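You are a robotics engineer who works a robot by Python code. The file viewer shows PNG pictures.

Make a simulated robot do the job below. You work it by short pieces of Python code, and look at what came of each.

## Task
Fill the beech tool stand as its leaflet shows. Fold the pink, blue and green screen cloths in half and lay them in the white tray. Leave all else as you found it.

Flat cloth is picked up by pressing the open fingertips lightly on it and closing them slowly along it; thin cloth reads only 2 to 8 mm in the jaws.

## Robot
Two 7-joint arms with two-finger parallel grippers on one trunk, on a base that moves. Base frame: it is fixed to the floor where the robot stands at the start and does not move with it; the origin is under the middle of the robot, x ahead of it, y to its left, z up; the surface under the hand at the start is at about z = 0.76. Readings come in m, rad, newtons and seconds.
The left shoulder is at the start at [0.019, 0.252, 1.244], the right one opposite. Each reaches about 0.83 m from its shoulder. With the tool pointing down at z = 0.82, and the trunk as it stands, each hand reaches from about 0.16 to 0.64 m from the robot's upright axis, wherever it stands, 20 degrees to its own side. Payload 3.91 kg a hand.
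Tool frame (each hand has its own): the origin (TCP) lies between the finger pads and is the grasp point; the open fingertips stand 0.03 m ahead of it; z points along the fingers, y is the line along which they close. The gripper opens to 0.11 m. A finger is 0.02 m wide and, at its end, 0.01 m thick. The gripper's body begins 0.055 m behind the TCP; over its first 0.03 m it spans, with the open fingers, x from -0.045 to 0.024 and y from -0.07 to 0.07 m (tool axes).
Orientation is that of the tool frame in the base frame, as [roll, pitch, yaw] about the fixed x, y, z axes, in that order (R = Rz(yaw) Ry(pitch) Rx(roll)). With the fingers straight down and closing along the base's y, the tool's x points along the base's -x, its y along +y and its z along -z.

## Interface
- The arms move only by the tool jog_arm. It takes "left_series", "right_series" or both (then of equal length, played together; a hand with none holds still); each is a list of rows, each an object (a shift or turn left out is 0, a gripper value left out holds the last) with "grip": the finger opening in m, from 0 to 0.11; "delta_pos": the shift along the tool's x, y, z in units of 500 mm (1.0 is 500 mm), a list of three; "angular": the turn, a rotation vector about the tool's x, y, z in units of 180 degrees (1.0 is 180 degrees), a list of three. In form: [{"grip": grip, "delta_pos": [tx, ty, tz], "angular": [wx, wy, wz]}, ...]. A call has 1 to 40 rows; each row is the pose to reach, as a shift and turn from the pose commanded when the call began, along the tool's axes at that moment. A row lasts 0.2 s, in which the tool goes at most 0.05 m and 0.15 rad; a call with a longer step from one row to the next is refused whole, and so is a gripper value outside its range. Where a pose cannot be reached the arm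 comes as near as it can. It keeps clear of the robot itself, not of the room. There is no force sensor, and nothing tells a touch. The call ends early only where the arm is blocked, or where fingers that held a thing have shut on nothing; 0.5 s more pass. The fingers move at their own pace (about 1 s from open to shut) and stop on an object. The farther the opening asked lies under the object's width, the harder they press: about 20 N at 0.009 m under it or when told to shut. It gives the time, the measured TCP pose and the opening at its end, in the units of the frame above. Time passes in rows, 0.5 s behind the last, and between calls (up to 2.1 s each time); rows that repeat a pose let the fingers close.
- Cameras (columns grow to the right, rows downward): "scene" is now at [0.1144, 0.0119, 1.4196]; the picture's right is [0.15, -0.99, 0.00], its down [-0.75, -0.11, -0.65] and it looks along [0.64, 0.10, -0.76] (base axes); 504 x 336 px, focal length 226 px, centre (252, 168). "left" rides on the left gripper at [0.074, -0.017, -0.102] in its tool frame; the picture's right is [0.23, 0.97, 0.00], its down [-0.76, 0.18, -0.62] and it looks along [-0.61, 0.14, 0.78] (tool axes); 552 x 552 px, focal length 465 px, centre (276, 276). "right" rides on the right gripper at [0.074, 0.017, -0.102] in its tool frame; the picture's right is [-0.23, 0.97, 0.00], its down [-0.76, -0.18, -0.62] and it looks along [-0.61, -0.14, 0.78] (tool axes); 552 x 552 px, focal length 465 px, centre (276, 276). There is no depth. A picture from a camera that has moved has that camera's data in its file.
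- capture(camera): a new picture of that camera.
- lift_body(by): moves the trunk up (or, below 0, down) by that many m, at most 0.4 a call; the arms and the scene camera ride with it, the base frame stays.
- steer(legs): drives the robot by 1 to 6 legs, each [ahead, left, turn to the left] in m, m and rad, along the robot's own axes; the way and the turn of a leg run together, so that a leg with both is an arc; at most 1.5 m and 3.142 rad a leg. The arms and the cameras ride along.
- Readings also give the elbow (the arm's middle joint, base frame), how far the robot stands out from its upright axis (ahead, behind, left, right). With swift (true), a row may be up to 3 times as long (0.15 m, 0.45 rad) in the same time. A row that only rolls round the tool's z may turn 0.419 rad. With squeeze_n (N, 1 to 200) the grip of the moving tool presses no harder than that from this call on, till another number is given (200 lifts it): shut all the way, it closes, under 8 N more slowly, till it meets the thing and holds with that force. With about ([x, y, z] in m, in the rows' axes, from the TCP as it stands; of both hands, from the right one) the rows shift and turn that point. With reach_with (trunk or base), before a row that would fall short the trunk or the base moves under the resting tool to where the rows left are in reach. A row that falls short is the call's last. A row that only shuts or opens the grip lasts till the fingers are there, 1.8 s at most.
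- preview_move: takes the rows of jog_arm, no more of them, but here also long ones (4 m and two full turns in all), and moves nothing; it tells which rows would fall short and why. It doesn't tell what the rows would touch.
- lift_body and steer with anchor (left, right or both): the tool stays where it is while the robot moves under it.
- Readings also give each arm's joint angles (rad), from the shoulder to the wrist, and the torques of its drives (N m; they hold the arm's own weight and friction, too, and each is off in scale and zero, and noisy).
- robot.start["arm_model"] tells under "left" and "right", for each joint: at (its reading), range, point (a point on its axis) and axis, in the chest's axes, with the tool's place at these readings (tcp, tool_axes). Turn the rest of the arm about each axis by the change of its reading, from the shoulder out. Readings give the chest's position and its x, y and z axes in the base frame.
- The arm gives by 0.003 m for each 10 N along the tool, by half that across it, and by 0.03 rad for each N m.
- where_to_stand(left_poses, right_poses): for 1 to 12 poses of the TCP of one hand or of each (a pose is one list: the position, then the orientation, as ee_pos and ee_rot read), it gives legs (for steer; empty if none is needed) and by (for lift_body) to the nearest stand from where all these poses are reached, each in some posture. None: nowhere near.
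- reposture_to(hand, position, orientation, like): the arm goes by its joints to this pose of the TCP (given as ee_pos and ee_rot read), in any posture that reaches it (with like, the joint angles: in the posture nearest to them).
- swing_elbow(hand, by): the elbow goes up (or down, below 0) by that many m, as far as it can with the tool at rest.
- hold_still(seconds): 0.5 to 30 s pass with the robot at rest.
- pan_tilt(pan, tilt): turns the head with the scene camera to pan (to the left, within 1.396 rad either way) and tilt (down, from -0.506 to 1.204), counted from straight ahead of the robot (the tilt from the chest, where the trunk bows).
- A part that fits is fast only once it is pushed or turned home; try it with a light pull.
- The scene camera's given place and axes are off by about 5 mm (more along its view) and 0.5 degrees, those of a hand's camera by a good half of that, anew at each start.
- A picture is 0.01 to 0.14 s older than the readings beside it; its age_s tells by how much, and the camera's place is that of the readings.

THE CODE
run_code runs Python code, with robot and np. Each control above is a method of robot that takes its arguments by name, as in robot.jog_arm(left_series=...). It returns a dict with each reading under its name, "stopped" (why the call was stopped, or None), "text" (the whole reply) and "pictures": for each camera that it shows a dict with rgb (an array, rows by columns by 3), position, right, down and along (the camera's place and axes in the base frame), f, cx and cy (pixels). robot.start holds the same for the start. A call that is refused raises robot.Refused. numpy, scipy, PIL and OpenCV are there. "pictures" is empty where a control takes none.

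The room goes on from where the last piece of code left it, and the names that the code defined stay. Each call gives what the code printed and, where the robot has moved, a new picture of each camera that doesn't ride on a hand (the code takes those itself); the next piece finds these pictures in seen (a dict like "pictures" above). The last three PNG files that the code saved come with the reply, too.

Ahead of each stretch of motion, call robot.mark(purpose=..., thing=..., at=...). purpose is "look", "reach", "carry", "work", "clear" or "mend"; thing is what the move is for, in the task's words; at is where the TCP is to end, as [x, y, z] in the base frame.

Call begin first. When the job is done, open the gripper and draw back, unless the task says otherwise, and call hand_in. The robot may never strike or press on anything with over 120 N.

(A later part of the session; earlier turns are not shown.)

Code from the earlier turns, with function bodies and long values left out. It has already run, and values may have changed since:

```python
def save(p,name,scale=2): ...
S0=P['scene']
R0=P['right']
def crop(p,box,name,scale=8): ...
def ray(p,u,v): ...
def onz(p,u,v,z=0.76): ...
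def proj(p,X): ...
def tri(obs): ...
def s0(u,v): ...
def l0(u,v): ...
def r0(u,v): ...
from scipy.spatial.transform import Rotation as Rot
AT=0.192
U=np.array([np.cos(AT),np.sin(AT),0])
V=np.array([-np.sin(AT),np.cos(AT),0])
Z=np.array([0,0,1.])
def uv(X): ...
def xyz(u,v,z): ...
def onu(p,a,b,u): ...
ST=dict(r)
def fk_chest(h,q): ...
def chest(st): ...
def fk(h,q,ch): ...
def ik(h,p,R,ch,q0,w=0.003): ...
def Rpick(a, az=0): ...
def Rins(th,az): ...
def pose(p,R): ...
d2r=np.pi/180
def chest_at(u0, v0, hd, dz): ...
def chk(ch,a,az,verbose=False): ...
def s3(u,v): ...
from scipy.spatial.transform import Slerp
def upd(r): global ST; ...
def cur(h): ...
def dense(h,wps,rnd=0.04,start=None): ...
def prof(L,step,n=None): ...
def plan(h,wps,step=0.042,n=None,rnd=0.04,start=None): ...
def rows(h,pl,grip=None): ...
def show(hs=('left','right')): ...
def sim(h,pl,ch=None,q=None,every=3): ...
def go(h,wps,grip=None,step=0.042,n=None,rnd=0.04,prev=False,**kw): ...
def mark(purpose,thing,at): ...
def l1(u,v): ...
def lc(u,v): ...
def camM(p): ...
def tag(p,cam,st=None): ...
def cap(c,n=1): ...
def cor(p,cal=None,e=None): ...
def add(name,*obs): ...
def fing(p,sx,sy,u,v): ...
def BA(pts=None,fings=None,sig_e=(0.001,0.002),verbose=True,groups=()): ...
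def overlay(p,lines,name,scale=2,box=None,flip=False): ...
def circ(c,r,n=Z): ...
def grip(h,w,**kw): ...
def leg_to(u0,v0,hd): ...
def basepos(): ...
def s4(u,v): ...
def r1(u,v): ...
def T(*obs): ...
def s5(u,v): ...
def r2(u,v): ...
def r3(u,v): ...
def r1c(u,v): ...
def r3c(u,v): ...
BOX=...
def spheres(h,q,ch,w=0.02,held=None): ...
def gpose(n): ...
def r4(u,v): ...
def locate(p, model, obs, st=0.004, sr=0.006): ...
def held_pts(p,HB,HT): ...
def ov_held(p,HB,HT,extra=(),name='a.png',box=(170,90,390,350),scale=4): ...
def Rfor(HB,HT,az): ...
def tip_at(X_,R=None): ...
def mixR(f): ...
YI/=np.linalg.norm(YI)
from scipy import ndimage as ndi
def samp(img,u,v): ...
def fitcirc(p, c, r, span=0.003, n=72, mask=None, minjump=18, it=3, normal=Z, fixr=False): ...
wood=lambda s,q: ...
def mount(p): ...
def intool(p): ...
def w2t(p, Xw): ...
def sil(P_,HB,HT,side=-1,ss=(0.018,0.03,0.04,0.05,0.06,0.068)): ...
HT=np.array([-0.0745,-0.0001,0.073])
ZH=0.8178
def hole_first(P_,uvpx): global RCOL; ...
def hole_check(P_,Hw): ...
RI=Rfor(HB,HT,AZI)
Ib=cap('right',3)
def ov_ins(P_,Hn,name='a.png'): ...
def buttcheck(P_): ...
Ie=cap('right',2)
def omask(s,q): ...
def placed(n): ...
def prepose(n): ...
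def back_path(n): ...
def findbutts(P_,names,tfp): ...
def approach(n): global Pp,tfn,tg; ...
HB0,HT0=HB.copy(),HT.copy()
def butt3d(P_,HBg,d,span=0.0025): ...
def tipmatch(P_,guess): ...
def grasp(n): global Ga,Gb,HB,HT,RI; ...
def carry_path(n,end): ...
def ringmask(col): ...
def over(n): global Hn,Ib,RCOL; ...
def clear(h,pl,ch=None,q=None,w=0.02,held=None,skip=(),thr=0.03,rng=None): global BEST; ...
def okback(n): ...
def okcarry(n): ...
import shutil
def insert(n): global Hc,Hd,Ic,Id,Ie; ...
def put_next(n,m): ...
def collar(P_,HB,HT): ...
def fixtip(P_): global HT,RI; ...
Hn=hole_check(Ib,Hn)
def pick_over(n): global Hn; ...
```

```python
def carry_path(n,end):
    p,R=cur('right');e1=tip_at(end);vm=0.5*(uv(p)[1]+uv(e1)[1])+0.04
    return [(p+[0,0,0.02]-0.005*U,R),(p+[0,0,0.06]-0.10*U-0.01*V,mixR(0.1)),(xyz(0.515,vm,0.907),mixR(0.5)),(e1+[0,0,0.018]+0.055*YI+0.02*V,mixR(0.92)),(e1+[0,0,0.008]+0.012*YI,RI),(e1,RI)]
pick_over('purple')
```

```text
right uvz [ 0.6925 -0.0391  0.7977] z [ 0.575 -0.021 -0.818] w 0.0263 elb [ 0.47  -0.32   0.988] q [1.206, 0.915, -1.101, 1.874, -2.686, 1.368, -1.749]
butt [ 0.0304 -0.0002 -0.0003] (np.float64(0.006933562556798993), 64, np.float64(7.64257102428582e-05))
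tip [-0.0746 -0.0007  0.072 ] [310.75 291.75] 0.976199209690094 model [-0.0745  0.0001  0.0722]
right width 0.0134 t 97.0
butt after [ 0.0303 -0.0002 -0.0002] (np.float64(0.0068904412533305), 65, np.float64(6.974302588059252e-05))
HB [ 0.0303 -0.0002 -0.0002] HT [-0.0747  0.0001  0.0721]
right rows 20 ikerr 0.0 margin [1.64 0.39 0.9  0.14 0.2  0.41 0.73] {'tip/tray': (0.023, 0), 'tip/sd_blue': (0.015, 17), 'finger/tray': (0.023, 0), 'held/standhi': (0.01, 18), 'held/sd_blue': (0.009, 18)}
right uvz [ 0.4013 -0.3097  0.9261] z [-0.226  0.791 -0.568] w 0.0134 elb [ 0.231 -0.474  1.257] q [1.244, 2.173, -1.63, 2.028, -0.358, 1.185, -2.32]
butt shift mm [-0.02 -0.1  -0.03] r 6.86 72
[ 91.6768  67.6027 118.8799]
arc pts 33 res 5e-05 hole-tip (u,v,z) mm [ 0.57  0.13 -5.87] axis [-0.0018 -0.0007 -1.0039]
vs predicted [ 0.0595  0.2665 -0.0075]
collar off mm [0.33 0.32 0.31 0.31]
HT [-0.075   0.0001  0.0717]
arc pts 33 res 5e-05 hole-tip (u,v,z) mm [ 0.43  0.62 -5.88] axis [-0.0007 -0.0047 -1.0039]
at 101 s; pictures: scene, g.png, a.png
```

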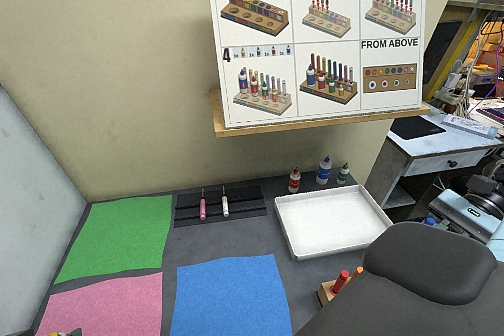

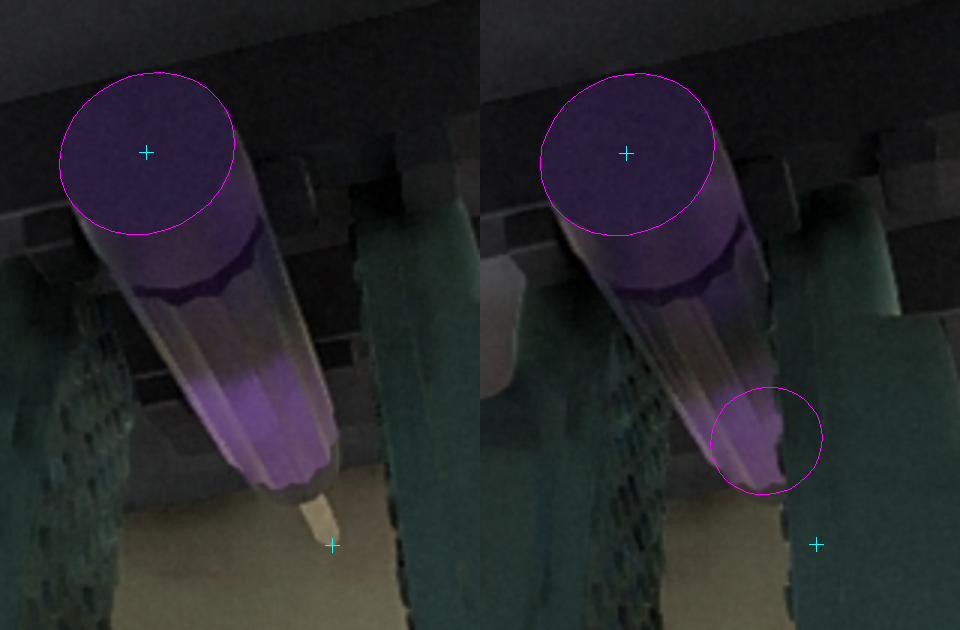

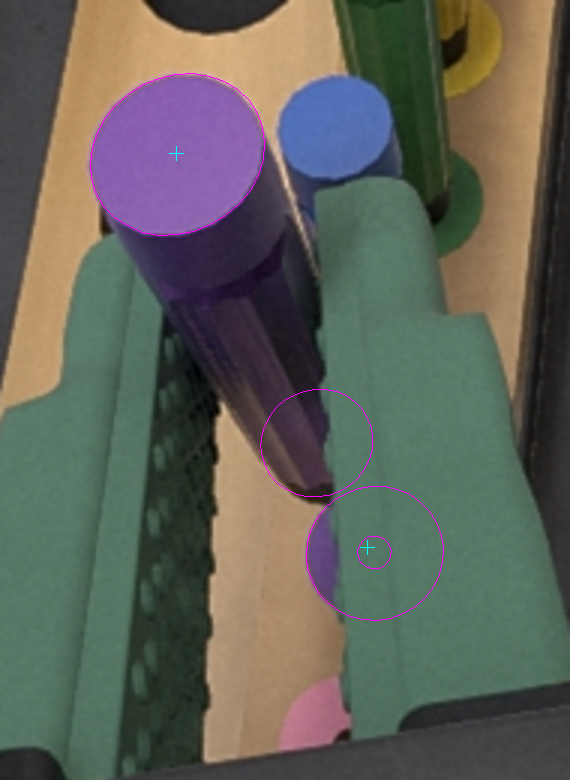

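```python
put_next('purple','pink')
```

```text
butt shift mm [-0.02 -0.1  -0.03] r 6.87 72
right uvz [ 0.4025 -0.3085  0.9133] z [-0.232  0.79  -0.568] w 0.0134 elb [ 0.24  -0.475  1.25 ] q [1.244, 2.138, -1.651, 2.012, -0.367, 1.166, -2.335]
butt shift mm [-0.02 -0.13 -0.03] r 6.9 72
arc pts 42 res 5e-05 hole-tip (u,v,z) mm [-0.85 -0.22  6.89] axis [-0.0001 -0.0045 -1.0039]
right uvz [ 0.4021 -0.31    0.875 ] z [-0.232  0.795 -0.561] w 0.0134 elb [ 0.26  -0.48   1.227] q [1.257, 2.046, -1.745, 1.95, -0.356, 1.115, -2.412]
butt shift mm [ 0.01 -0.15  0.02] r 6.92 72
right width 0.0265 t 104.8
next pink [ 0.3965 -0.3253  0.8178] (np.float64(0.0029483782980096684), 72, np.float64(2.9436406352580363e-05)) guess [ 0.3969 -0.3258  0.8178]
right rows 20 ikerr 0.0 margin [1.37 0.48 0.84 0.15 0.3  0.33 0.59] {'tip/sd_purple': (0.013, 2), 'finger/sd_purple': (0.018, 2)}
right uvz [0.6782 0.1309 0.8276] z [ 0.575 -0.023 -0.818] w 0.0265 elb [ 0.528 -0.169  1.012] q [1.574, 0.499, -1.426, 1.627, -2.585, 1.522, -1.545]
white [ 0.   0.1 -0.2] (np.float64(6.83), 72, np.float64(0.065))
pink [ 0.   0.3 -0.3] (np.float64(6.81), 72, np.float64(0.062))
locate [-0.0003  0.0003  0.    ] [-0.0002  0.      0.0001] rms px 0.02585771713357981
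at 110 s; pictures: scene, g.png, a.png
```

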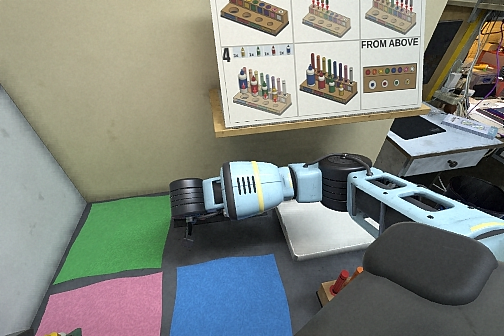

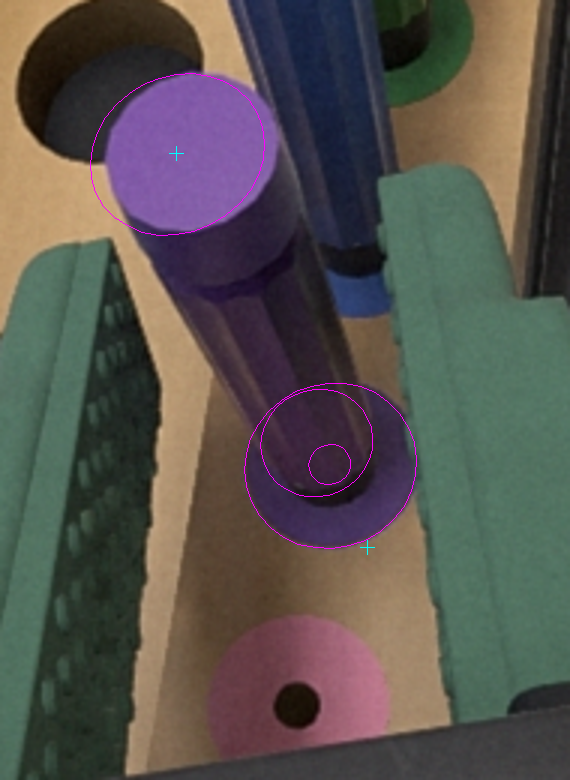

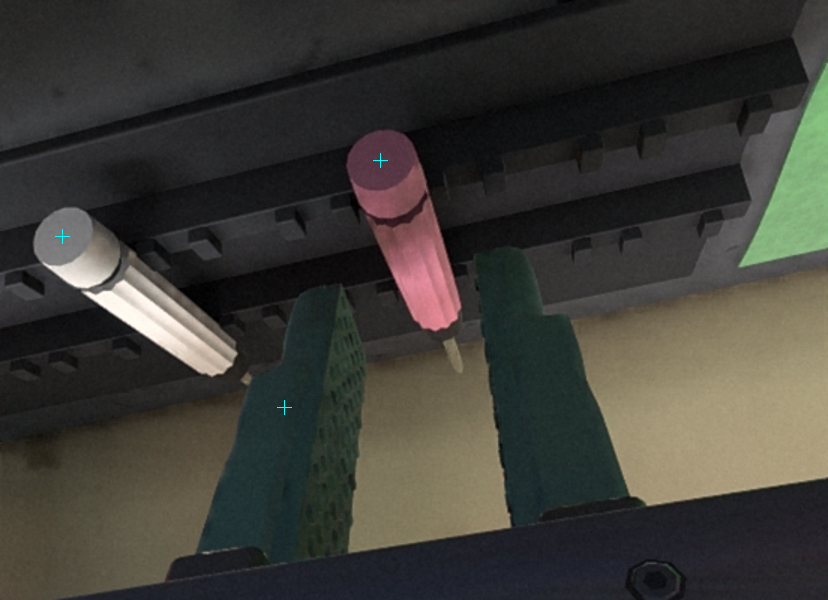

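```python
pick_over('pink')
```

```text
right uvz [0.6976 0.1296 0.7978] z [ 0.575 -0.023 -0.818] w 0.0265 elb [ 0.524 -0.164  1.003] q [1.548, 0.478, -1.443, 1.511, -2.608, 1.422, -1.569]
butt [0.0288 0.0003 0.0014] (np.float64(0.006764811609787977), 72, np.float64(5.0983860728841604e-05))
tip [-0.0764  0.0003  0.0735] [313.125 292.125] 0.9453355073928833 model [-0.0761  0.0006  0.0739]
right width 0.0133 t 111.9
butt after [ 0.0287 -0.0004  0.0014] (np.float64(0.006896805856874169), 72, np.float64(7.127438712574733e-05))
HB [ 0.0287 -0.0004  0.0014] HT [-0.0764 -0.0001  0.0735]
right rows 20 ikerr 0.0 margin [1.4  0.38 0.84 0.14 0.28 0.3  0.74] {'tip/sd_purple': (0.016, 18), 'held/standhi': (0.013, 18), 'held/sd_purple': (0.009, 18)}
right uvz [ 0.4017 -0.3431  0.9258] z [-0.229  0.795 -0.562] w 0.0133 elb [ 0.226 -0.476  1.25 ] q [1.292, 2.171, -1.676, 1.918, -0.37, 1.292, -2.367]
butt shift mm [0.05 0.02 0.07] r 6.88 72
[184.9642 116.9642 136.8979]
arc pts 38 res 6e-05 hole-tip (u,v,z) mm [-0.44  0.64 -3.49] axis [ 0.0035  0.0057 -1.0039]
vs predicted [-0.2859  0.3166 -0.0373]
collar off mm [0.88 0.99 0.84 0.16]
HT [-0.0772 -0.0001  0.0724]
arc pts 38 res 6e-05 hole-tip (u,v,z) mm [-0.84  2.   -3.52] axis [ 0.0066 -0.0049 -1.004 ]
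at 116 s; pictures: scene, g.png, a.png
```

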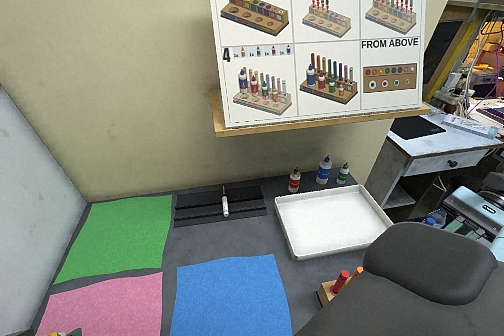

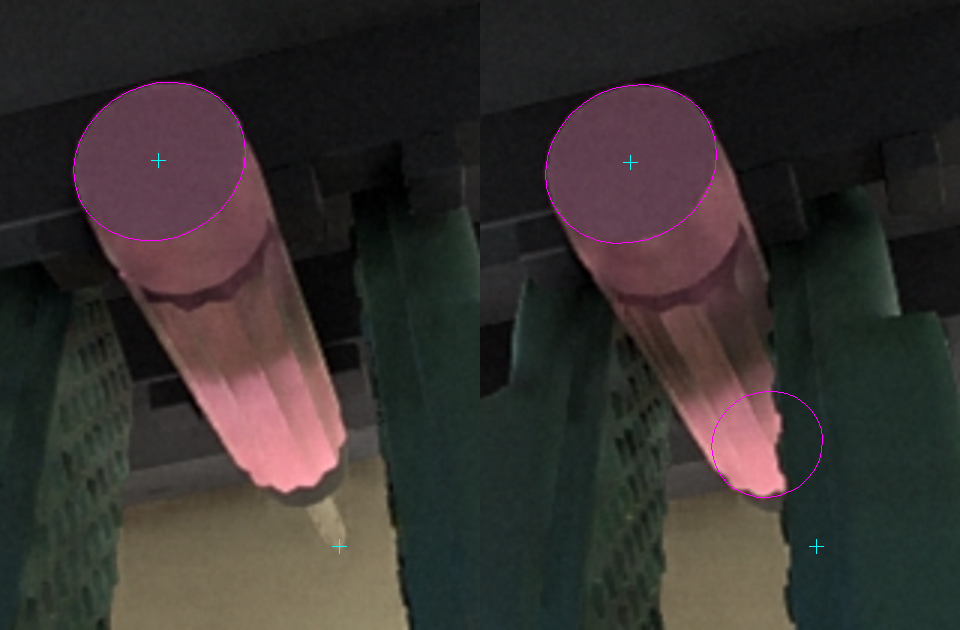

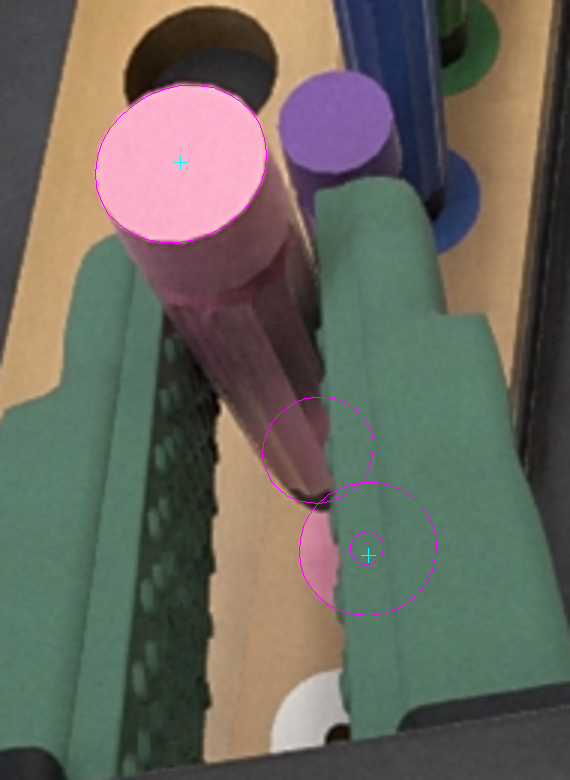

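```python
put_next('pink','white')
```

```text
butt shift mm [0.05 0.02 0.08] r 6.9 72
right uvz [ 0.4018 -0.3408  0.9159] z [-0.23   0.796 -0.56 ] w 0.0133 elb [ 0.232 -0.478  1.245] q [1.292, 2.149, -1.696, 1.913, -0.37, 1.271, -2.374]
butt shift mm [0.05 0.05 0.08] r 6.91 72
arc pts 39 res 6e-05 hole-tip (u,v,z) mm [0.01 0.   6.5 ] axis [ 0.0005 -0.0045 -1.004 ]
right uvz [ 0.4018 -0.3417  0.8768] z [-0.229  0.796 -0.56 ] w 0.0133 elb [ 0.248 -0.483  1.221] q [1.333, 2.061, -1.805, 1.855, -0.38, 1.215, -2.428]
butt shift mm [0.04 0.01 0.06] r 6.92 72
right width 0.0263 t 119.5
next white [ 0.3963 -0.3571  0.8178] (np.float64(0.0029216178365575776), 72, np.float64(2.1838503209427405e-05)) guess [ 0.3964 -0.3574  0.8178]
right rows 20 ikerr 0.0 margin [1.43 0.48 0.78 0.15 0.28 0.35 0.57] {'tip/sd_pink': (0.013, 2), 'finger/sd_pink': (0.019, 2)}
right uvz [0.6767 0.0613 0.8289] z [ 0.573 -0.018 -0.819] w 0.0263 elb [ 0.513 -0.238  1.002] q [1.457, 0.693, -1.311, 1.81, -2.627, 1.524, -1.604]
white [ 0.   0.8 -0.2] (np.float64(6.85), 72, np.float64(0.059))
locate [ 0.      0.0008 -0.0002] [0. 0. 0.] rms px 0.009799115449837234
at 125 s; pictures: scene, g.png, a.png
```

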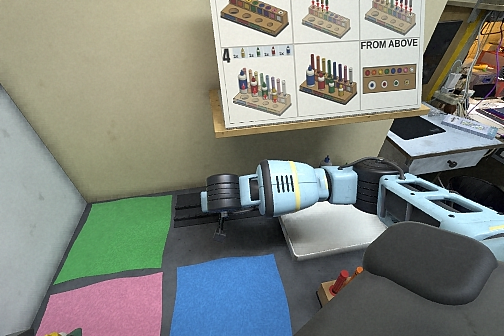

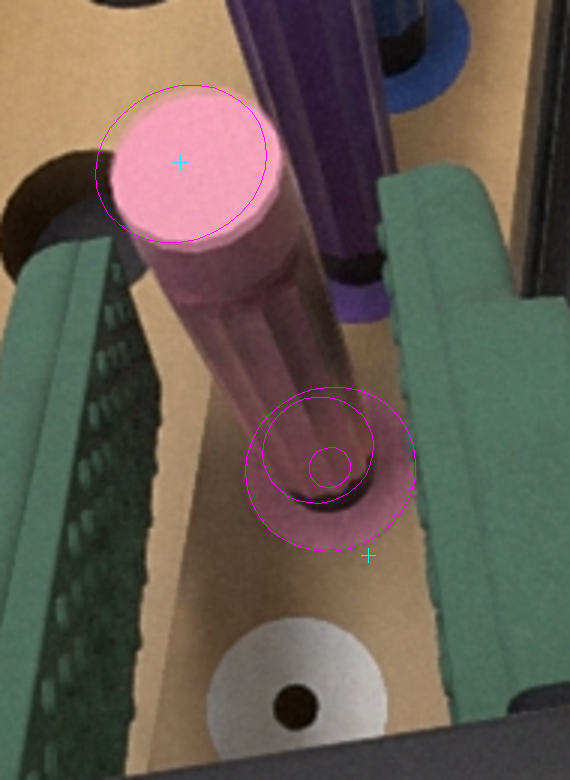

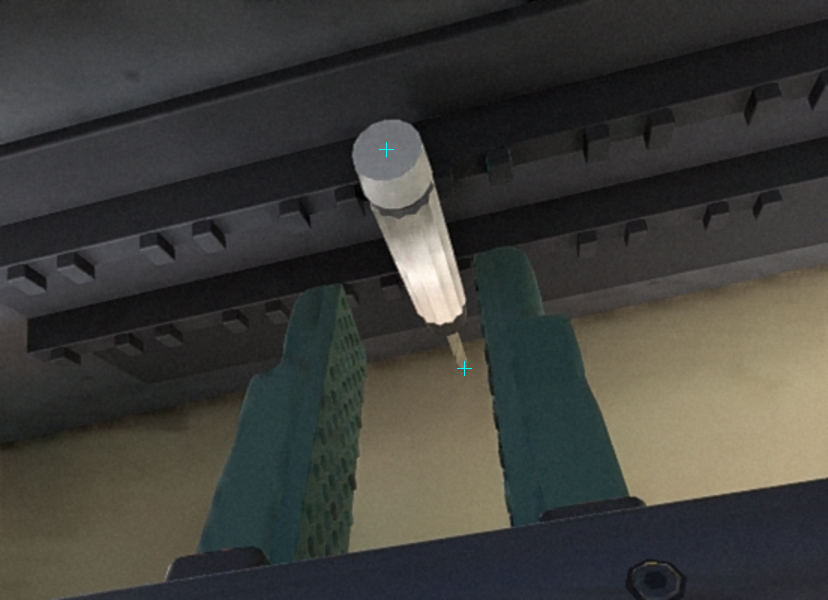

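```python
pick_over('white')
```

```text
right uvz [0.6956 0.0617 0.7982] z [ 0.573 -0.019 -0.819] w 0.0263 elb [ 0.51  -0.232  0.993] q [1.433, 0.665, -1.33, 1.691, -2.655, 1.424, -1.625]
butt [0.0297 0.0001 0.001 ] (np.float64(0.00683543429912623), 72, np.float64(5.392190229454438e-05))
tip [-0.0755 -0.0001  0.0731] [312.  291.5] 0.9586722254753113 model [-0.0752  0.0004  0.0735]
right width 0.0134 t 126.4
butt after [ 0.0298 -0.0004  0.0013] (np.float64(0.006894873617813734), 71, np.float64(6.034430027647853e-05))
HB [ 0.0298 -0.0004  0.0013] HT [-0.0754 -0.0001  0.0734]
right rows 20 ikerr 0.0 margin [1.52 0.39 0.82 0.14 0.23 0.31 0.66] {'tip/sd_pink': (0.015, 18), 'held/standhi': (0.012, 18), 'held/sd_pink': (0.008, 18)}
right uvz [ 0.4005 -0.3721  0.9289] z [-0.228  0.792 -0.566] w 0.0134 elb [ 0.224 -0.476  1.249] q [1.302, 2.173, -1.695, 1.827, -0.372, 1.372, -2.395]
butt shift mm [-0.01 -0.03 -0.02] r 6.92 72
[205.0596 203.4221 198.111 ]
arc pts 33 res 6e-05 hole-tip (u,v,z) mm [ 1.52 -2.03 -7.56] axis [-0.0044 -0.0022 -1.0039]
vs predicted [-0.0387  0.126  -0.1276]
collar off mm [0.41 0.35 0.54 0.49]
HT [-0.0758 -0.0001  0.0728]
arc pts 33 res 6e-05 hole-tip (u,v,z) mm [ 1.3  -1.29 -7.68] axis [-0.0028 -0.0078 -1.0039]
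at 131 s; pictures: scene, g.png, a.png
```

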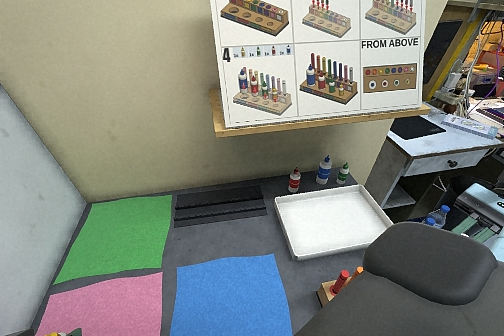

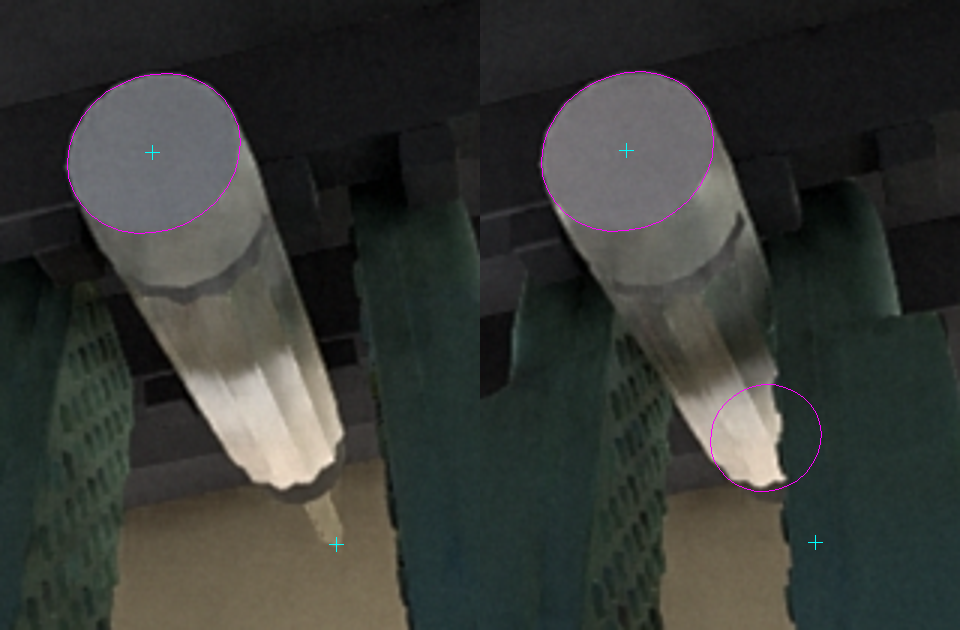

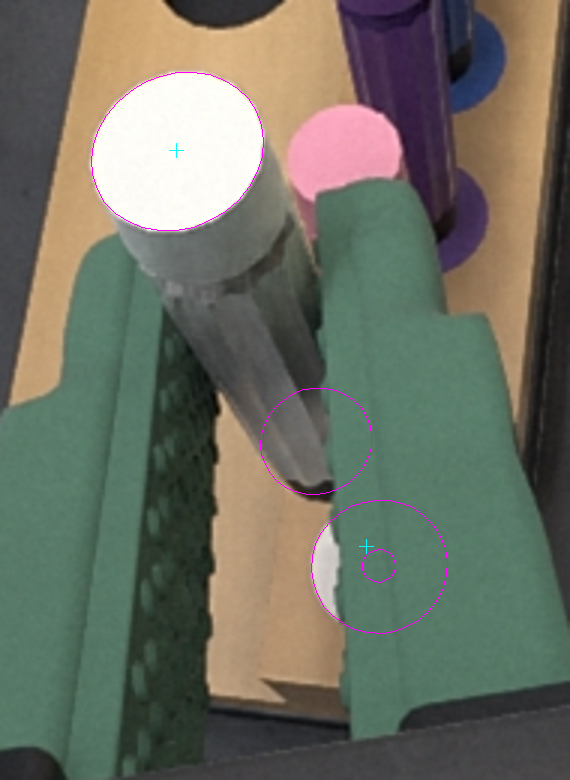

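```python
IbW=Ib
put_next('white',None)
S6=cap('scene',4)
crop(S6,(265,140,405,270),'s.png',8)
save(Ie,'b.png',2)
```

```text
butt shift mm [-0.01 -0.03 -0.02] r 6.93 72
right uvz [ 0.4014 -0.3744  0.9139] z [-0.227  0.796 -0.56 ] w 0.0134 elb [ 0.233 -0.479  1.239] q [1.312, 2.136, -1.735, 1.796, -0.368, 1.358, -2.428]
butt shift mm [-0.01 -0.01 -0.01] r 6.93 72
arc pts 37 res 5e-05 hole-tip (u,v,z) mm [0.02 0.38 7.22] axis [-0.0008  0.     -1.004 ]
right uvz [ 0.4013 -0.3739  0.8762] z [-0.23   0.794 -0.562] w 0.0134 elb [ 0.251 -0.484  1.22 ] q [1.33, 2.053, -1.826, 1.749, -0.363, 1.299, -2.498]
butt shift mm [ 0.01 -0.04  0.01] r 6.93 72
right width 0.0265 t 134.1
at 134 s; pictures: scene, g.png, s.png, b.png
```

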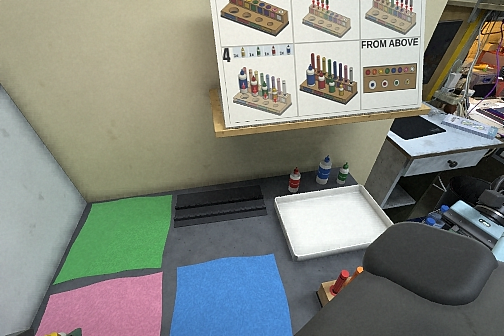

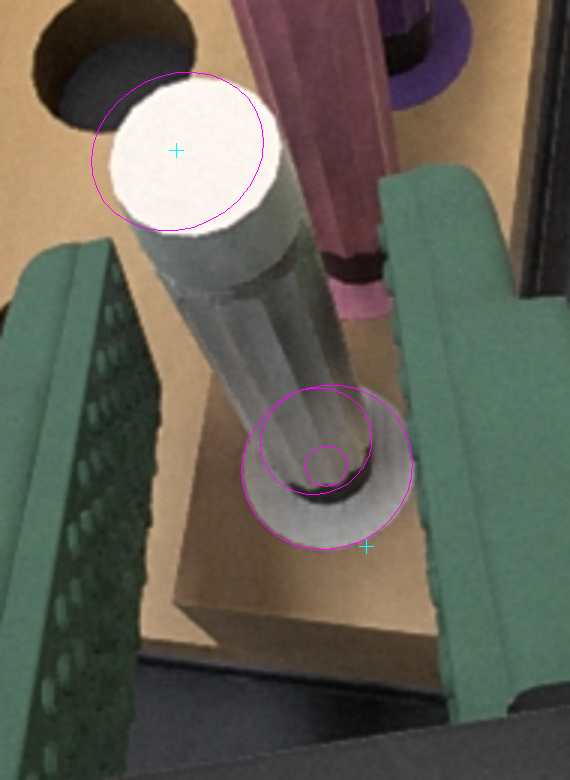

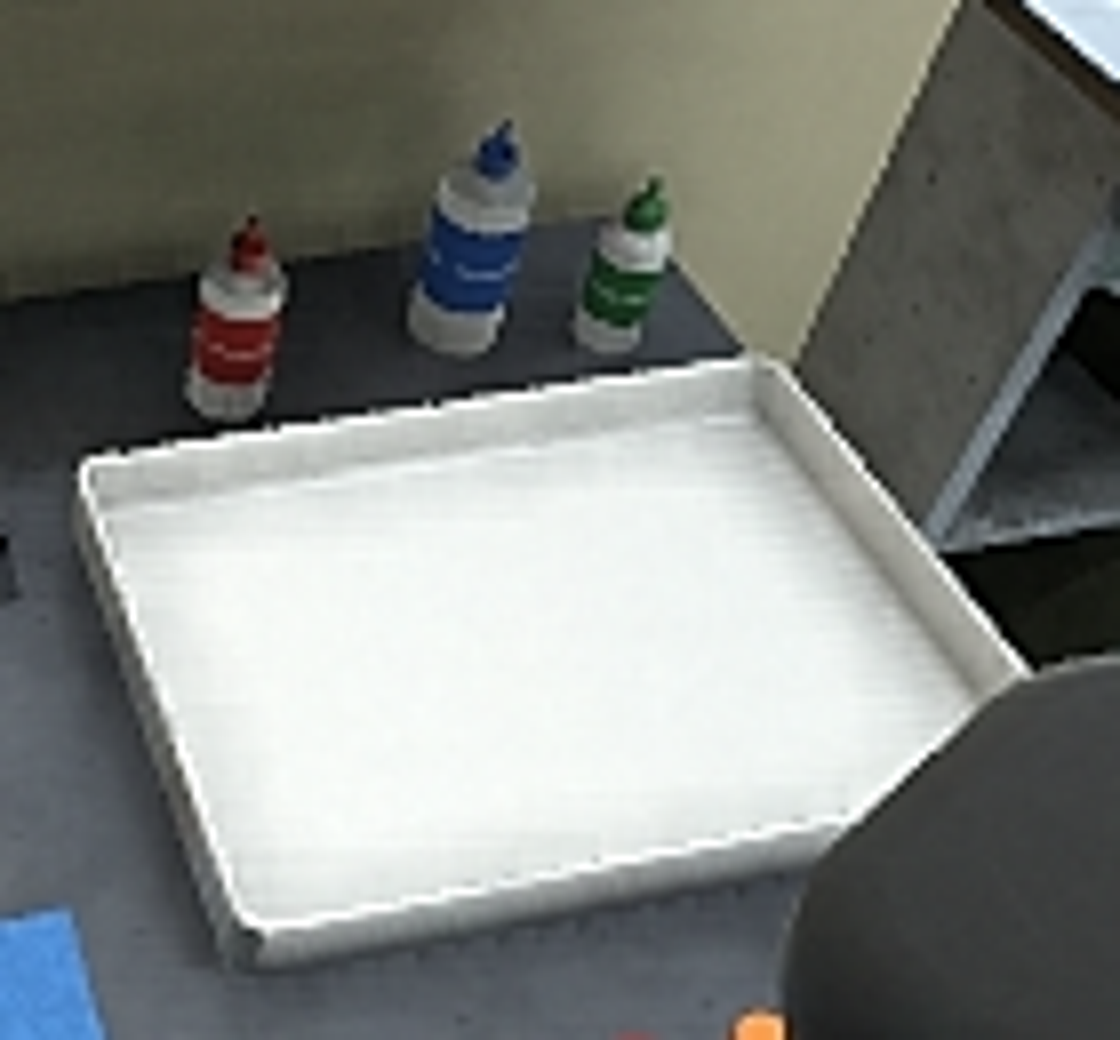

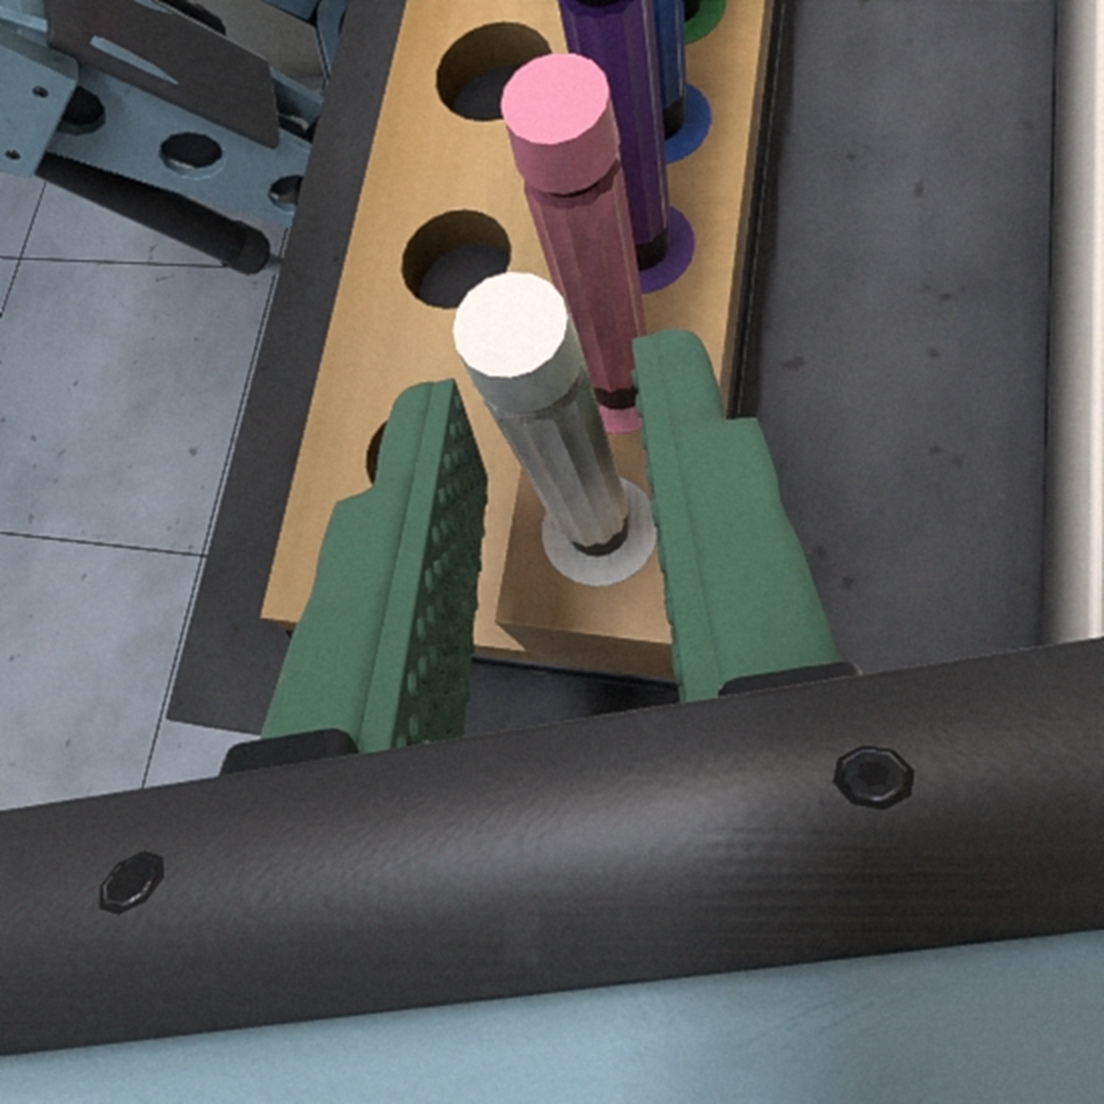

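```python
def woodout(s,q): return s[-1,0]>120 and s[-1,0]>s[-1,1]>s[-1,2] and s[-1,0]-s[-1,2]>40 and s[2].sum()<260
for zl in (0.780,0.785,0.790):
    out=[]
    for P_,px,r_ in ((Ie,(456/2,259/2),0.016),(Ie,(497/2,71/2),0.018),(R0,(145/2,122/2),0.016),(R0,(310/2,38/2),0.018),(R0,(3/2,195/2),0.014)):
        f=fitcirc(P_,onz(cor(P_),*px,zl),r_,span=0.004,mask=woodout,it=4);out.append(np.r_[uv(f[0])[:2],f[1],f[2]])
    print(zl,'\n',np.array(out))
print('upper corner',uv(onz(cor(Ie),495/2,621/2,ZH)))
for zl in (0.78,0.785,0.79):print(zl,uv(onz(cor(Ie),526/2,652/2,zl)),uv(onz(cor(Ie),261/2,617/2,zl)))
def gr(s,q): return s[-1,0]>s[-1,2]+8 and s[2,2]>=s[2,0]-2
for zb in (0.76,0.765,0.77):
    f=fitcirc(Ie,xyz(0.348,-0.28,zb),0.016,span=0.004,mask=gr,minjump=10);print('bottom',zb,f and (uv(f[0]),f[1:]))
for n,(u,v) in dict(blue=(902,740),red=(967,738),green=(1030,736),yellow=(1089,733)).items():
    f=fitcirc(S0,onz(cor(S0),u/3,v/3,0.785),0.018,span=0.007,it=3);print(n,uv(f[0]),f[1:])
def s6(u,v): return (265+u/8,140+v/8)
for n,b_,t_ in (('red',(226,392),(252,218)),('blue',(453,325),(509,122)),('green',(607,330),(656,178))):
    B=onz(cor(S6),*s6(*b_),0.761);tp=onu(cor(S6),*s6(*t_),uv(B)[0]);print(n,uv(B),uv(tp))
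for px in ((78,460),(765,352),(245,935)):print('tray',uv(onz(cor(S6),*s6(*px),0.792)))
print(uv(onz(cor(S6),*s6(235,975),0.761)), uv(onz(cor(S0),1087/3,590/3,0.792)))
```

```text
0.78 
 [[ 0.3396 -0.2719  0.0155 59.    ]
 [ 0.34   -0.2095  0.0175 53.    ]
 [ 0.3473 -0.283   0.0152 72.    ]
 [ 0.3475 -0.2218  0.0173 48.    ]
 [ 0.3471 -0.3403  0.0132 38.    ]]
0.785 
 [[ 0.3417 -0.2751  0.0151 59.    ]
 [ 0.342  -0.2142  0.0171 53.    ]
 [ 0.347  -0.2806  0.015  72.    ]
 [ 0.3472 -0.2204  0.017  48.    ]
 [ 0.3467 -0.337   0.013  38.    ]]
0.79 
 [[ 0.3437 -0.2783  0.0148 59.    ]
 [ 0.3441 -0.2189  0.0167 53.    ]
 [ 0.3467 -0.2782  0.0147 72.    ]
 [ 0.3469 -0.2189  0.0167 48.    ]
 [ 0.3464 -0.3337  0.0128 38.    ]]
upper corner [ 0.3783 -0.3776  0.8178]
0.78 [ 0.3764 -0.3774  0.78  ] [ 0.3066 -0.3766  0.78  ]
0.785 [ 0.3776 -0.3782  0.785 ] [ 0.3094 -0.3773  0.785 ]
0.79 [ 0.3788 -0.3789  0.79  ] [ 0.3123 -0.3781  0.79  ]
bottom 0.76 None
bottom 0.765 None
bottom 0.77 (array([ 0.3421, -0.2761,  0.77  ]), (np.float64(0.01561046113211645), 27, np.float64(0.00010940680147061149)))
blue [ 0.3494 -0.1572  0.785 ] (np.float64(0.019693433872641674), 72, np.float64(0.0002381252677954842))
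red [ 0.3492 -0.2193  0.785 ] (np.float64(0.016600733357151103), 72, np.float64(0.00028942226976435594))
green [ 0.3489 -0.2797  0.785 ] (np.float64(0.014826045768765185), 72, np.float64(0.000402663373697861))
yellow [ 0.3484 -0.336   0.785 ] (np.float64(0.01280932492417566), 72, np.float64(0.0003171210582709012))
red [ 0.7548 -0.1755  0.761 ] [ 0.7548 -0.1745  0.8591]
blue [ 0.7737 -0.2893  0.761 ] [ 0.7737 -0.2899  0.8747]
green [ 0.7565 -0.3551  0.761 ] [ 0.7565 -0.3534  0.8483]
tray [ 0.7032 -0.0925  0.792 ]
tray [ 0.7025 -0.3889  0.792 ]
tray [ 0.5034 -0.0882  0.792 ]
[ 0.5063 -0.0898  0.761 ] [ 0.503  -0.3879  0.792 ]
at 134 s; pictures: none, as the robot has not moved
```

```python
BOX['tray']=([0.50,-0.392,0.76],[0.706,-0.086,0.793]);BOX.pop('bottles')
BOT={'red':xyz(0.7548,-0.1755,0.761),'blue':xyz(0.7737,-0.2893,0.761),'green':xyz(0.7565,-0.3545,0.761)}
for n,r_,h_ in (('red',0.017,0.1),('blue',0.02,0.116),('green',0.015,0.09)):
    c=uv(BOT[n]);BOX['bot_'+n]=([c[0]-r_,c[1]-r_,0.76],[c[0]+r_,c[1]+r_,0.76+h_])
AB=40*d2r
RB=Rpick(AB,-5*d2r);preb=BOT['green']+[0,0,0.044]-0.10*RB[:,2]
p,R=cur('right');mx=lambda f:Slerp([0,1],Rot.from_matrix([RB,R]))(f).as_matrix()
a=p-0.042*R[:,2]
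wps=[(a,R),(a+0.05*YI+[0,0,0.018],mx(0.9)),(xyz(0.535,-0.39,0.905),mx(0.5)),(preb-0.07*U+[0,0,0.005],mx(0.1)),(preb,RB)]
pl=plan('right',wps,rnd=0.03);clear('right',pl,w=0.044,rng=(2,0),thr=0.035);sim('right',pl)
print(robot.preview_move(right_series=rows('right',pl))['text'])
```

```text
right rows 19 ikerr 0.0 margin [1.64 0.49 0.76 0.4  0.48 0.59 0.5 ] {'fore/shelf': (0.006, 18), 'fore/leaflet': (0.028, 18), 'tip/sd_white': (0.013, 2), 'tip/bot_green': (0.03, 18), 'finger/sd_white': (0.03, 2)}
0 0.0 [ 1.33  2.06 -1.8   1.7  -0.36  1.36 -2.5 ] tcp [ 0.406 -0.39   0.887] elb [ 0.249 -0.483  1.222] wr [ 0.45  -0.541  0.994]
3 0.0 [ 1.32  2.07 -1.55  1.7  -0.53  1.32 -2.43] tcp [ 0.467 -0.393  0.916] elb [ 0.254 -0.481  1.229] wr [ 0.505 -0.52   1.053]
6 0.0 [ 1.31  2.07 -1.44  1.8  -0.77  1.13 -2.45] tcp [ 0.502 -0.392  0.911] elb [ 0.254 -0.48   1.234] wr [ 0.52  -0.482  1.077]
9 0.0 [ 1.29  2.08 -1.36  1.91 -1.04  0.92 -2.44] tcp [ 0.537 -0.389  0.905] elb [ 0.257 -0.478  1.238] wr [ 0.523 -0.443  1.086]
12 0.0 [ 1.22  2.04 -1.29  2.03 -1.47  0.7  -2.25] tcp [ 0.577 -0.37   0.896] elb [ 0.274 -0.476  1.238] wr [ 0.524 -0.393  1.077]
15 0.0 [ 1.25  1.95 -1.33  2.11 -2.1   0.65 -1.93] tcp [ 0.617 -0.351  0.888] elb [ 0.293 -0.478  1.215] wr [ 0.522 -0.35   1.052]
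18 0.0 [ 1.28  1.77 -1.31  1.95 -2.38  0.66 -1.91] tcp [ 0.692 -0.349  0.882] elb [ 0.335 -0.472  1.174] wr [ 0.571 -0.338  1.027]
every row is in reach
at 134 s; pictures: scene
```

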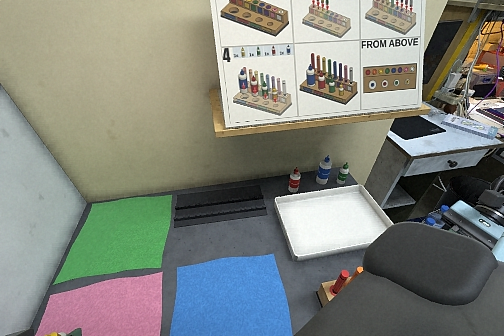

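```python
preb=BOT['green']+[0,0,0.085]-0.075*np.r_[RB[:2,2],0]/np.sin(AB)
wps=[(a,R),(a+0.05*YI+[0,0,0.018],mx(0.9)),(xyz(0.53,-0.39,0.90),mx(0.5)),(preb-0.065*U+[0,0,0.015],mx(0.1)),(preb,RB)]
pl=plan('right',wps,rnd=0.03);clear('right',pl,w=0.044,rng=(2,0),thr=0.035)
if BEST>0.01:
    mark('reach','green bottle',BOT['green']+[0,0,0.058])
    go('right',wps,rnd=0.03,grip=[0.026]*3+[0.046]*(len(pl)-3))
    B1=cap('right',3);save(B1,'right.png',2)
```

```text
right rows 19 ikerr 0.0 margin [1.64 0.48 0.76 0.41 0.33 0.59 0.5 ] {'tip/tray': (0.025, 18), 'tip/sd_white': (0.013, 2), 'finger/sd_white': (0.03, 2)}
right uvz [ 0.6826 -0.3483  0.8448] z [ 0.637 -0.058 -0.769] w 0.0463 elb [ 0.345 -0.469  1.166] q [1.204, 1.733, -1.349, 1.934, -2.541, 0.616, -1.749]
at 139 s; pictures: scene, right.png
```

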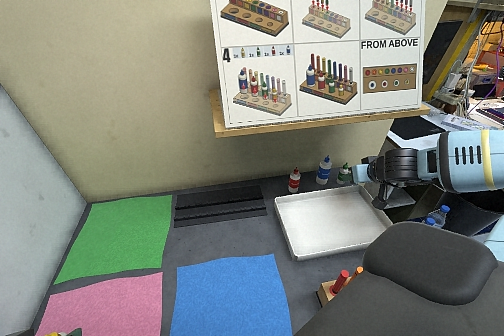

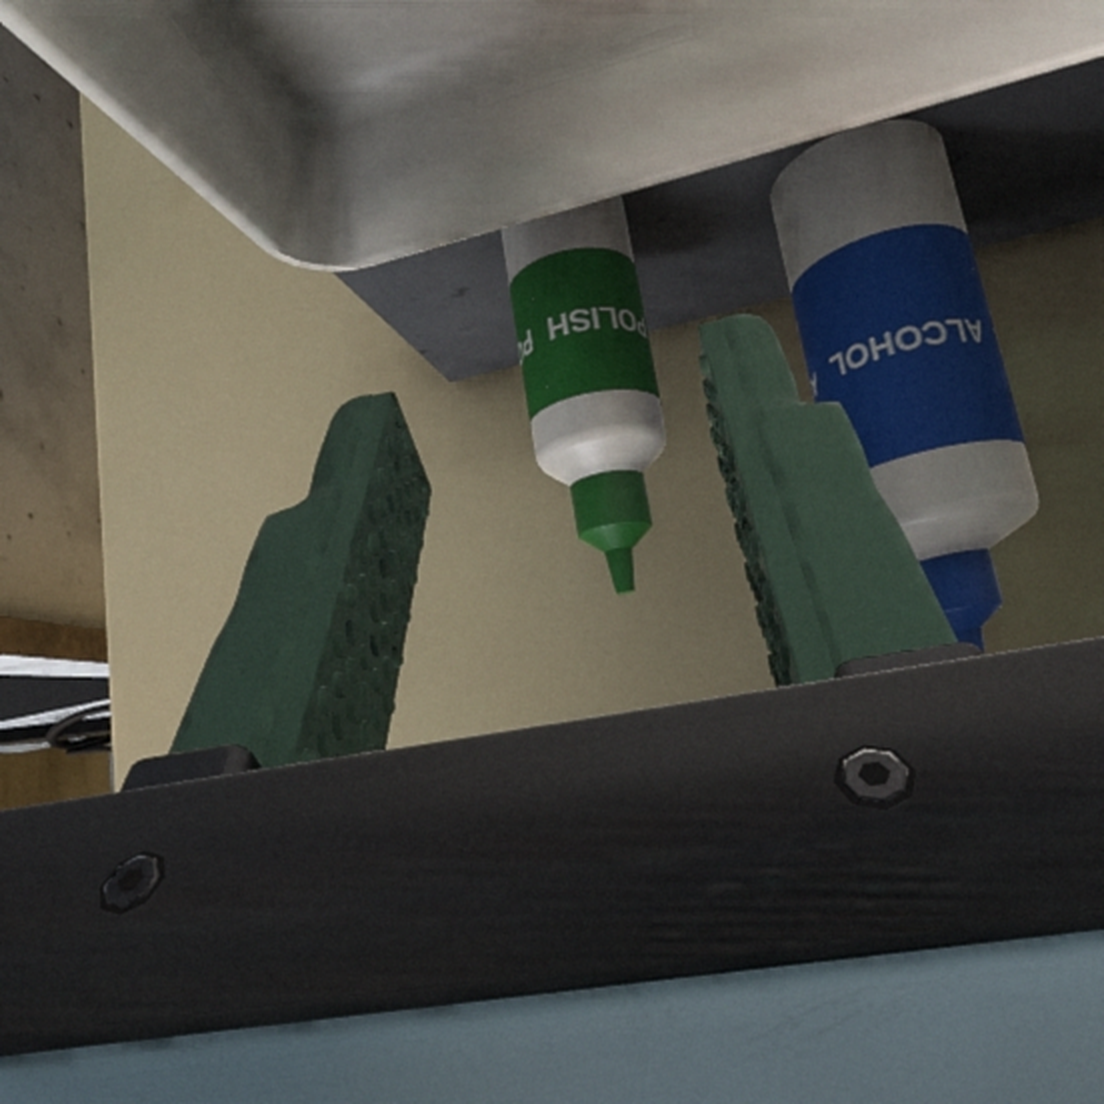

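```python
print(T((B1,626/2,592/2),(S6,*s6(656,178))))
def hdir(R): h=np.r_[R[:2,2],0];return h/np.linalg.norm(h)
def silh(P_,c,r_,zs,span=0.003):
    # left/right silhouette of an upright cylinder -> axis estimate from its known radius
    pc=cor(P_);o=pc['position'];c=np.array(c,float)
    for it in range(3):
        w=c-o;w[2]=0;D=np.linalg.norm(w);w/=D;n=np.cross(Z,w);ang=[]
        for sg in (1,-1):
            rr=np.linspace(r_-span,r_+span,49);es=[]
            for z in zs:
                q=np.array([proj(pc,np.r_[c[:2],z]+sg*x*n) for x in rr]);s=ndi.gaussian_filter1d(samp(P_['rgb'],q[:,0],q[:,1]),1.5,axis=0)
                g=np.linalg.norm(np.gradient(s,axis=0),axis=1);g=np.maximum(g-0.5*g.max(),0);es.append(g@rr/g.sum())
            ang.append(sg*np.arctan(np.median(es)/D));last=np.std(es)
        half=(ang[0]-ang[1])/2;mid=(ang[0]+ang[1])/2;D2=r_/np.sin(half)
        c[:2]=(o+D2*(w*np.cos(mid)+n*np.sin(mid)))[:2];span=max(span*0.7,0.0015)
    return c,D2
for r_ in (0.0135,0.014,0.0145):
    c,D=silh(B1,BOT['green'],r_,np.linspace(0.782,0.80,6));print(r_,uv(c),D)
c,D=silh(B1,BOT['green'],0.014,np.linspace(0.782,0.80,6))
overlay(B1,[circ(np.r_[c[:2],z],0.014) for z in (0.761,0.805,0.816)]+[[np.r_[c[:2],0.848]]],'a.png',3,(220,60,380,320))
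```

```text
(array([ 0.7595, -0.3549,  0.8447]), array([-1.9,  2.4, -0.3,  0.2]))
0.0135 [ 0.7431 -0.3511  0.761 ] 0.18230544667806173
0.014 [ 0.7496 -0.3522  0.761 ] 0.18885795451245846
0.0145 [ 0.7565 -0.3534  0.761 ] 0.1958906535099528
at 139 s; pictures: a.png
```

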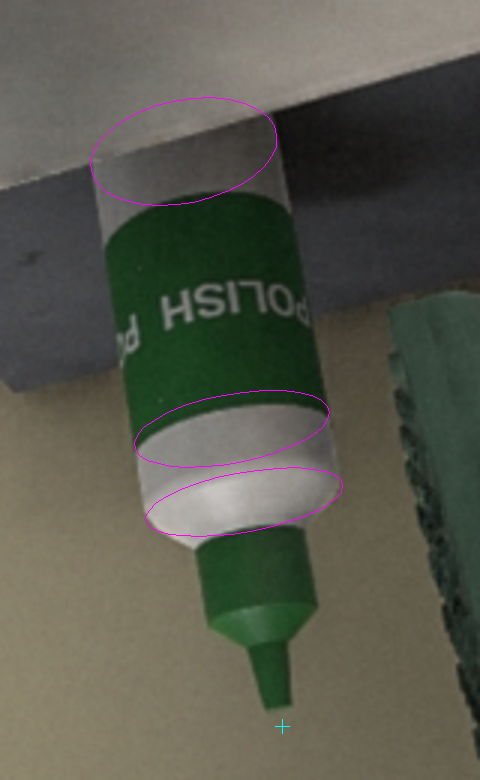

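```python
G=xyz(0.753,-0.3528,0.805);tg=G-0.017*RB[:,2]
mark('reach','green bottle',tg)
go('right',[(tg-0.02*RB[:,2]-0.005*U,RB),(tg,RB)],step=0.025)
B2=cap('right',3)
def fit2(pics,c,r0,zs):
    # radius at which two views agree
    out=[]
    for r_ in (r0-0.0005,r0+0.0005):
        out.append([silh(P_,c,r_,zs)[0] for P_ in pics])
    out=np.array(out);d0=out[0,0]-out[0,1];d1=out[1,0]-out[1,1];t_=-(d0@(d1-d0))/((d1-d0)@(d1-d0))
    cs=out[0]+t_*(out[1]-out[0]);print('r',r0-0.0005+0.001*t_,[uv(x) for x in cs]);return cs[-1],r0-0.0005+0.001*t_
c,r_=fit2([B1,B2],G,0.0142,np.linspace(0.778,0.79,6))
overlay(B2,[circ(np.r_[c[:2],z],0.014) for z in (0.761,0.805,0.816)],'a.png',2,(150,40,420,380))
```

```text
right uvz [ 0.7418 -0.352   0.8184] z [ 0.638 -0.054 -0.768] w 0.0463 elb [ 0.381 -0.452  1.125] q [1.196, 1.559, -1.285, 1.67, -2.407, 0.576, -1.953]
r 0.01389261816271222 [array([ 0.7495, -0.3521,  0.805 ]), array([ 0.7496, -0.352 ,  0.805 ])]
at 140 s; pictures: scene, a.png
```

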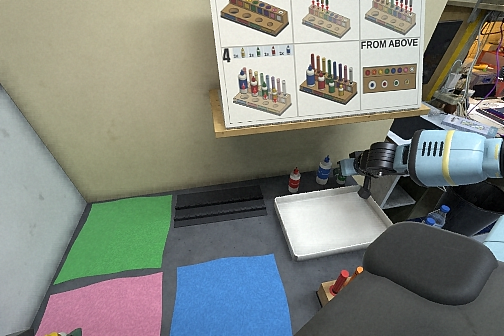

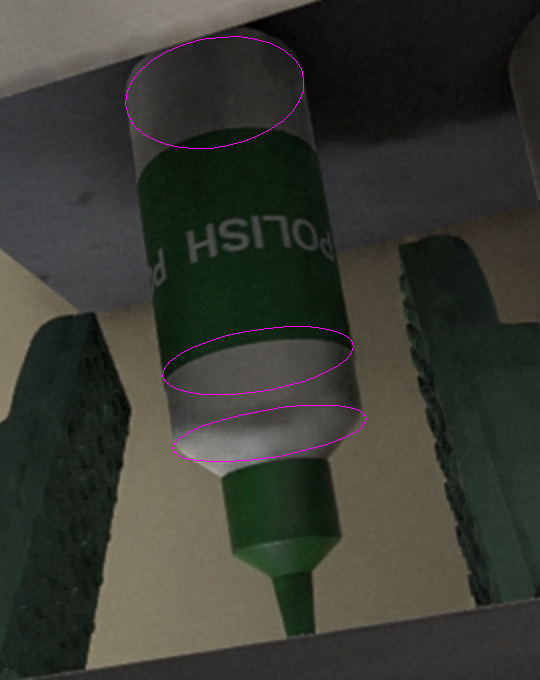

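```python
grip('right',0.0,squeeze_n=8)
B3=cap('right',2);GG=dict(p=cur('right')[0],R=cur('right')[1])
def botheld(h,c,r_,H):
    p,R=cur(h);return [(R.T@(np.r_[c[:2],z]-p),rr) for z,rr in ((0.76+0.004,0.004),(0.76+r_,r_),(0.80,r_),(0.76+H-0.005,0.005))]+[(R.T@(np.r_[c[:2],0.762]+r_*s*U-p),0.002) for s in (-1,1)]
heldG=botheld('right',c,0.014,0.087);BOX.pop('bot_green')
p,R=cur('right')
wps=[(p+[0,0,0.046]-0.012*U,R),(p+[0,0,0.052]-0.07*U,R),(xyz(0.615,-0.352,0.895),R)]
pl=plan('right',wps,step=0.03,rnd=0.025);clear('right',pl,held=heldG,w=0.028,rng=(1,0))
if BEST>0.008:
    mark('carry','green bottle',wps[-1][0]);go('right',wps,step=0.03,rnd=0.025)
    B4=cap('right',3);save(B4,'a.png',1.5)
def chest_like(u0,v0,hd):
    x,y,h=ST['robot x, y, heading'];c,C=chest(ST);Rz=Rot.from_euler('z',AT+hd-h).as_matrix()
    return xyz(u0,v0,0)+Rz@(c-[x,y,0]),Rz@C
chQ=chest_like(-0.10,-0.25,0.0)
for h,v,az in (('left',-0.3365,-25),('right',-0.28,20),('left',-0.22,-20),('right',-0.158,25)):
    Rq=Rpick(AB,az*d2r);q=np.array(ST[h+'_joint angles'])
    for z in (0.99,0.825):
        for k in range(3):q,e=ik(h,xyz(0.337,v,z),Rq,chQ,q)
        pts=fk(h,q,chQ)[2];print(h,v,z,round(e,4),q.round(2),'elb',uv(pts[3]).round(2),'wr',uv(pts[5]).round(2))
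```

```text
right width 0.0272 t 141.4
right rows 8 ikerr 0.0 margin [1.71 0.59 1.16 0.31 0.29 1.38 1.02] {'fore/shelf': (0.008, 2), 'tip/bot_blue': (0.021, 1), 'finger/bot_blue': (0.017, 1), 'held/tray': (0.015, 2)}
left -0.3365 0.99 0.0 [ 1.05 -0.27 -0.83  2.03 -0.04 -1.98  0.46] elb [ 0.15 -0.11  0.89] wr [ 0.23 -0.28  1.14]
left -0.3365 0.825 0.0 [ 0.8  -0.06 -0.96  1.88 -0.12 -1.53  0.55] elb [ 0.09 -0.04  0.84] wr [ 0.23 -0.28  0.97]
right -0.28 0.99 0.0 [ 1.82  0.46 -1.41  2.3  -2.36  1.64 -1.76] elb [ 0.27 -0.62  1.09] wr [ 0.22 -0.32  1.14]
right -0.28 0.825 0.0 [ 1.55  0.48 -1.68  2.14 -2.8   1.4  -1.71] elb [ 0.24 -0.63  1.  ] wr [ 0.22 -0.32  0.97]
left -0.22 0.99 0.0 [ 1.25  0.21 -0.88  2.3   0.41 -2.01  0.84] elb [0.21 0.05 0.93] wr [ 0.22 -0.18  1.14]
left -0.22 0.825 0.0 [ 0.98  0.38 -1.1   2.14  0.13 -1.53  0.87] elb [0.13 0.1  0.87] wr [ 0.22 -0.18  0.97]
right -0.158 0.99 0.0 [ 1.85  0.11 -1.45  2.01 -2.38  1.62 -1.77] elb [ 0.29 -0.51  1.09] wr [ 0.23 -0.21  1.14]
right -0.158 0.825 0.0 [ 1.61  0.12 -1.72  1.86 -2.72  1.38 -1.7 ] elb [ 0.27 -0.51  1.  ] wr [ 0.23 -0.21  0.97]
at 141 s; pictures: scene
```

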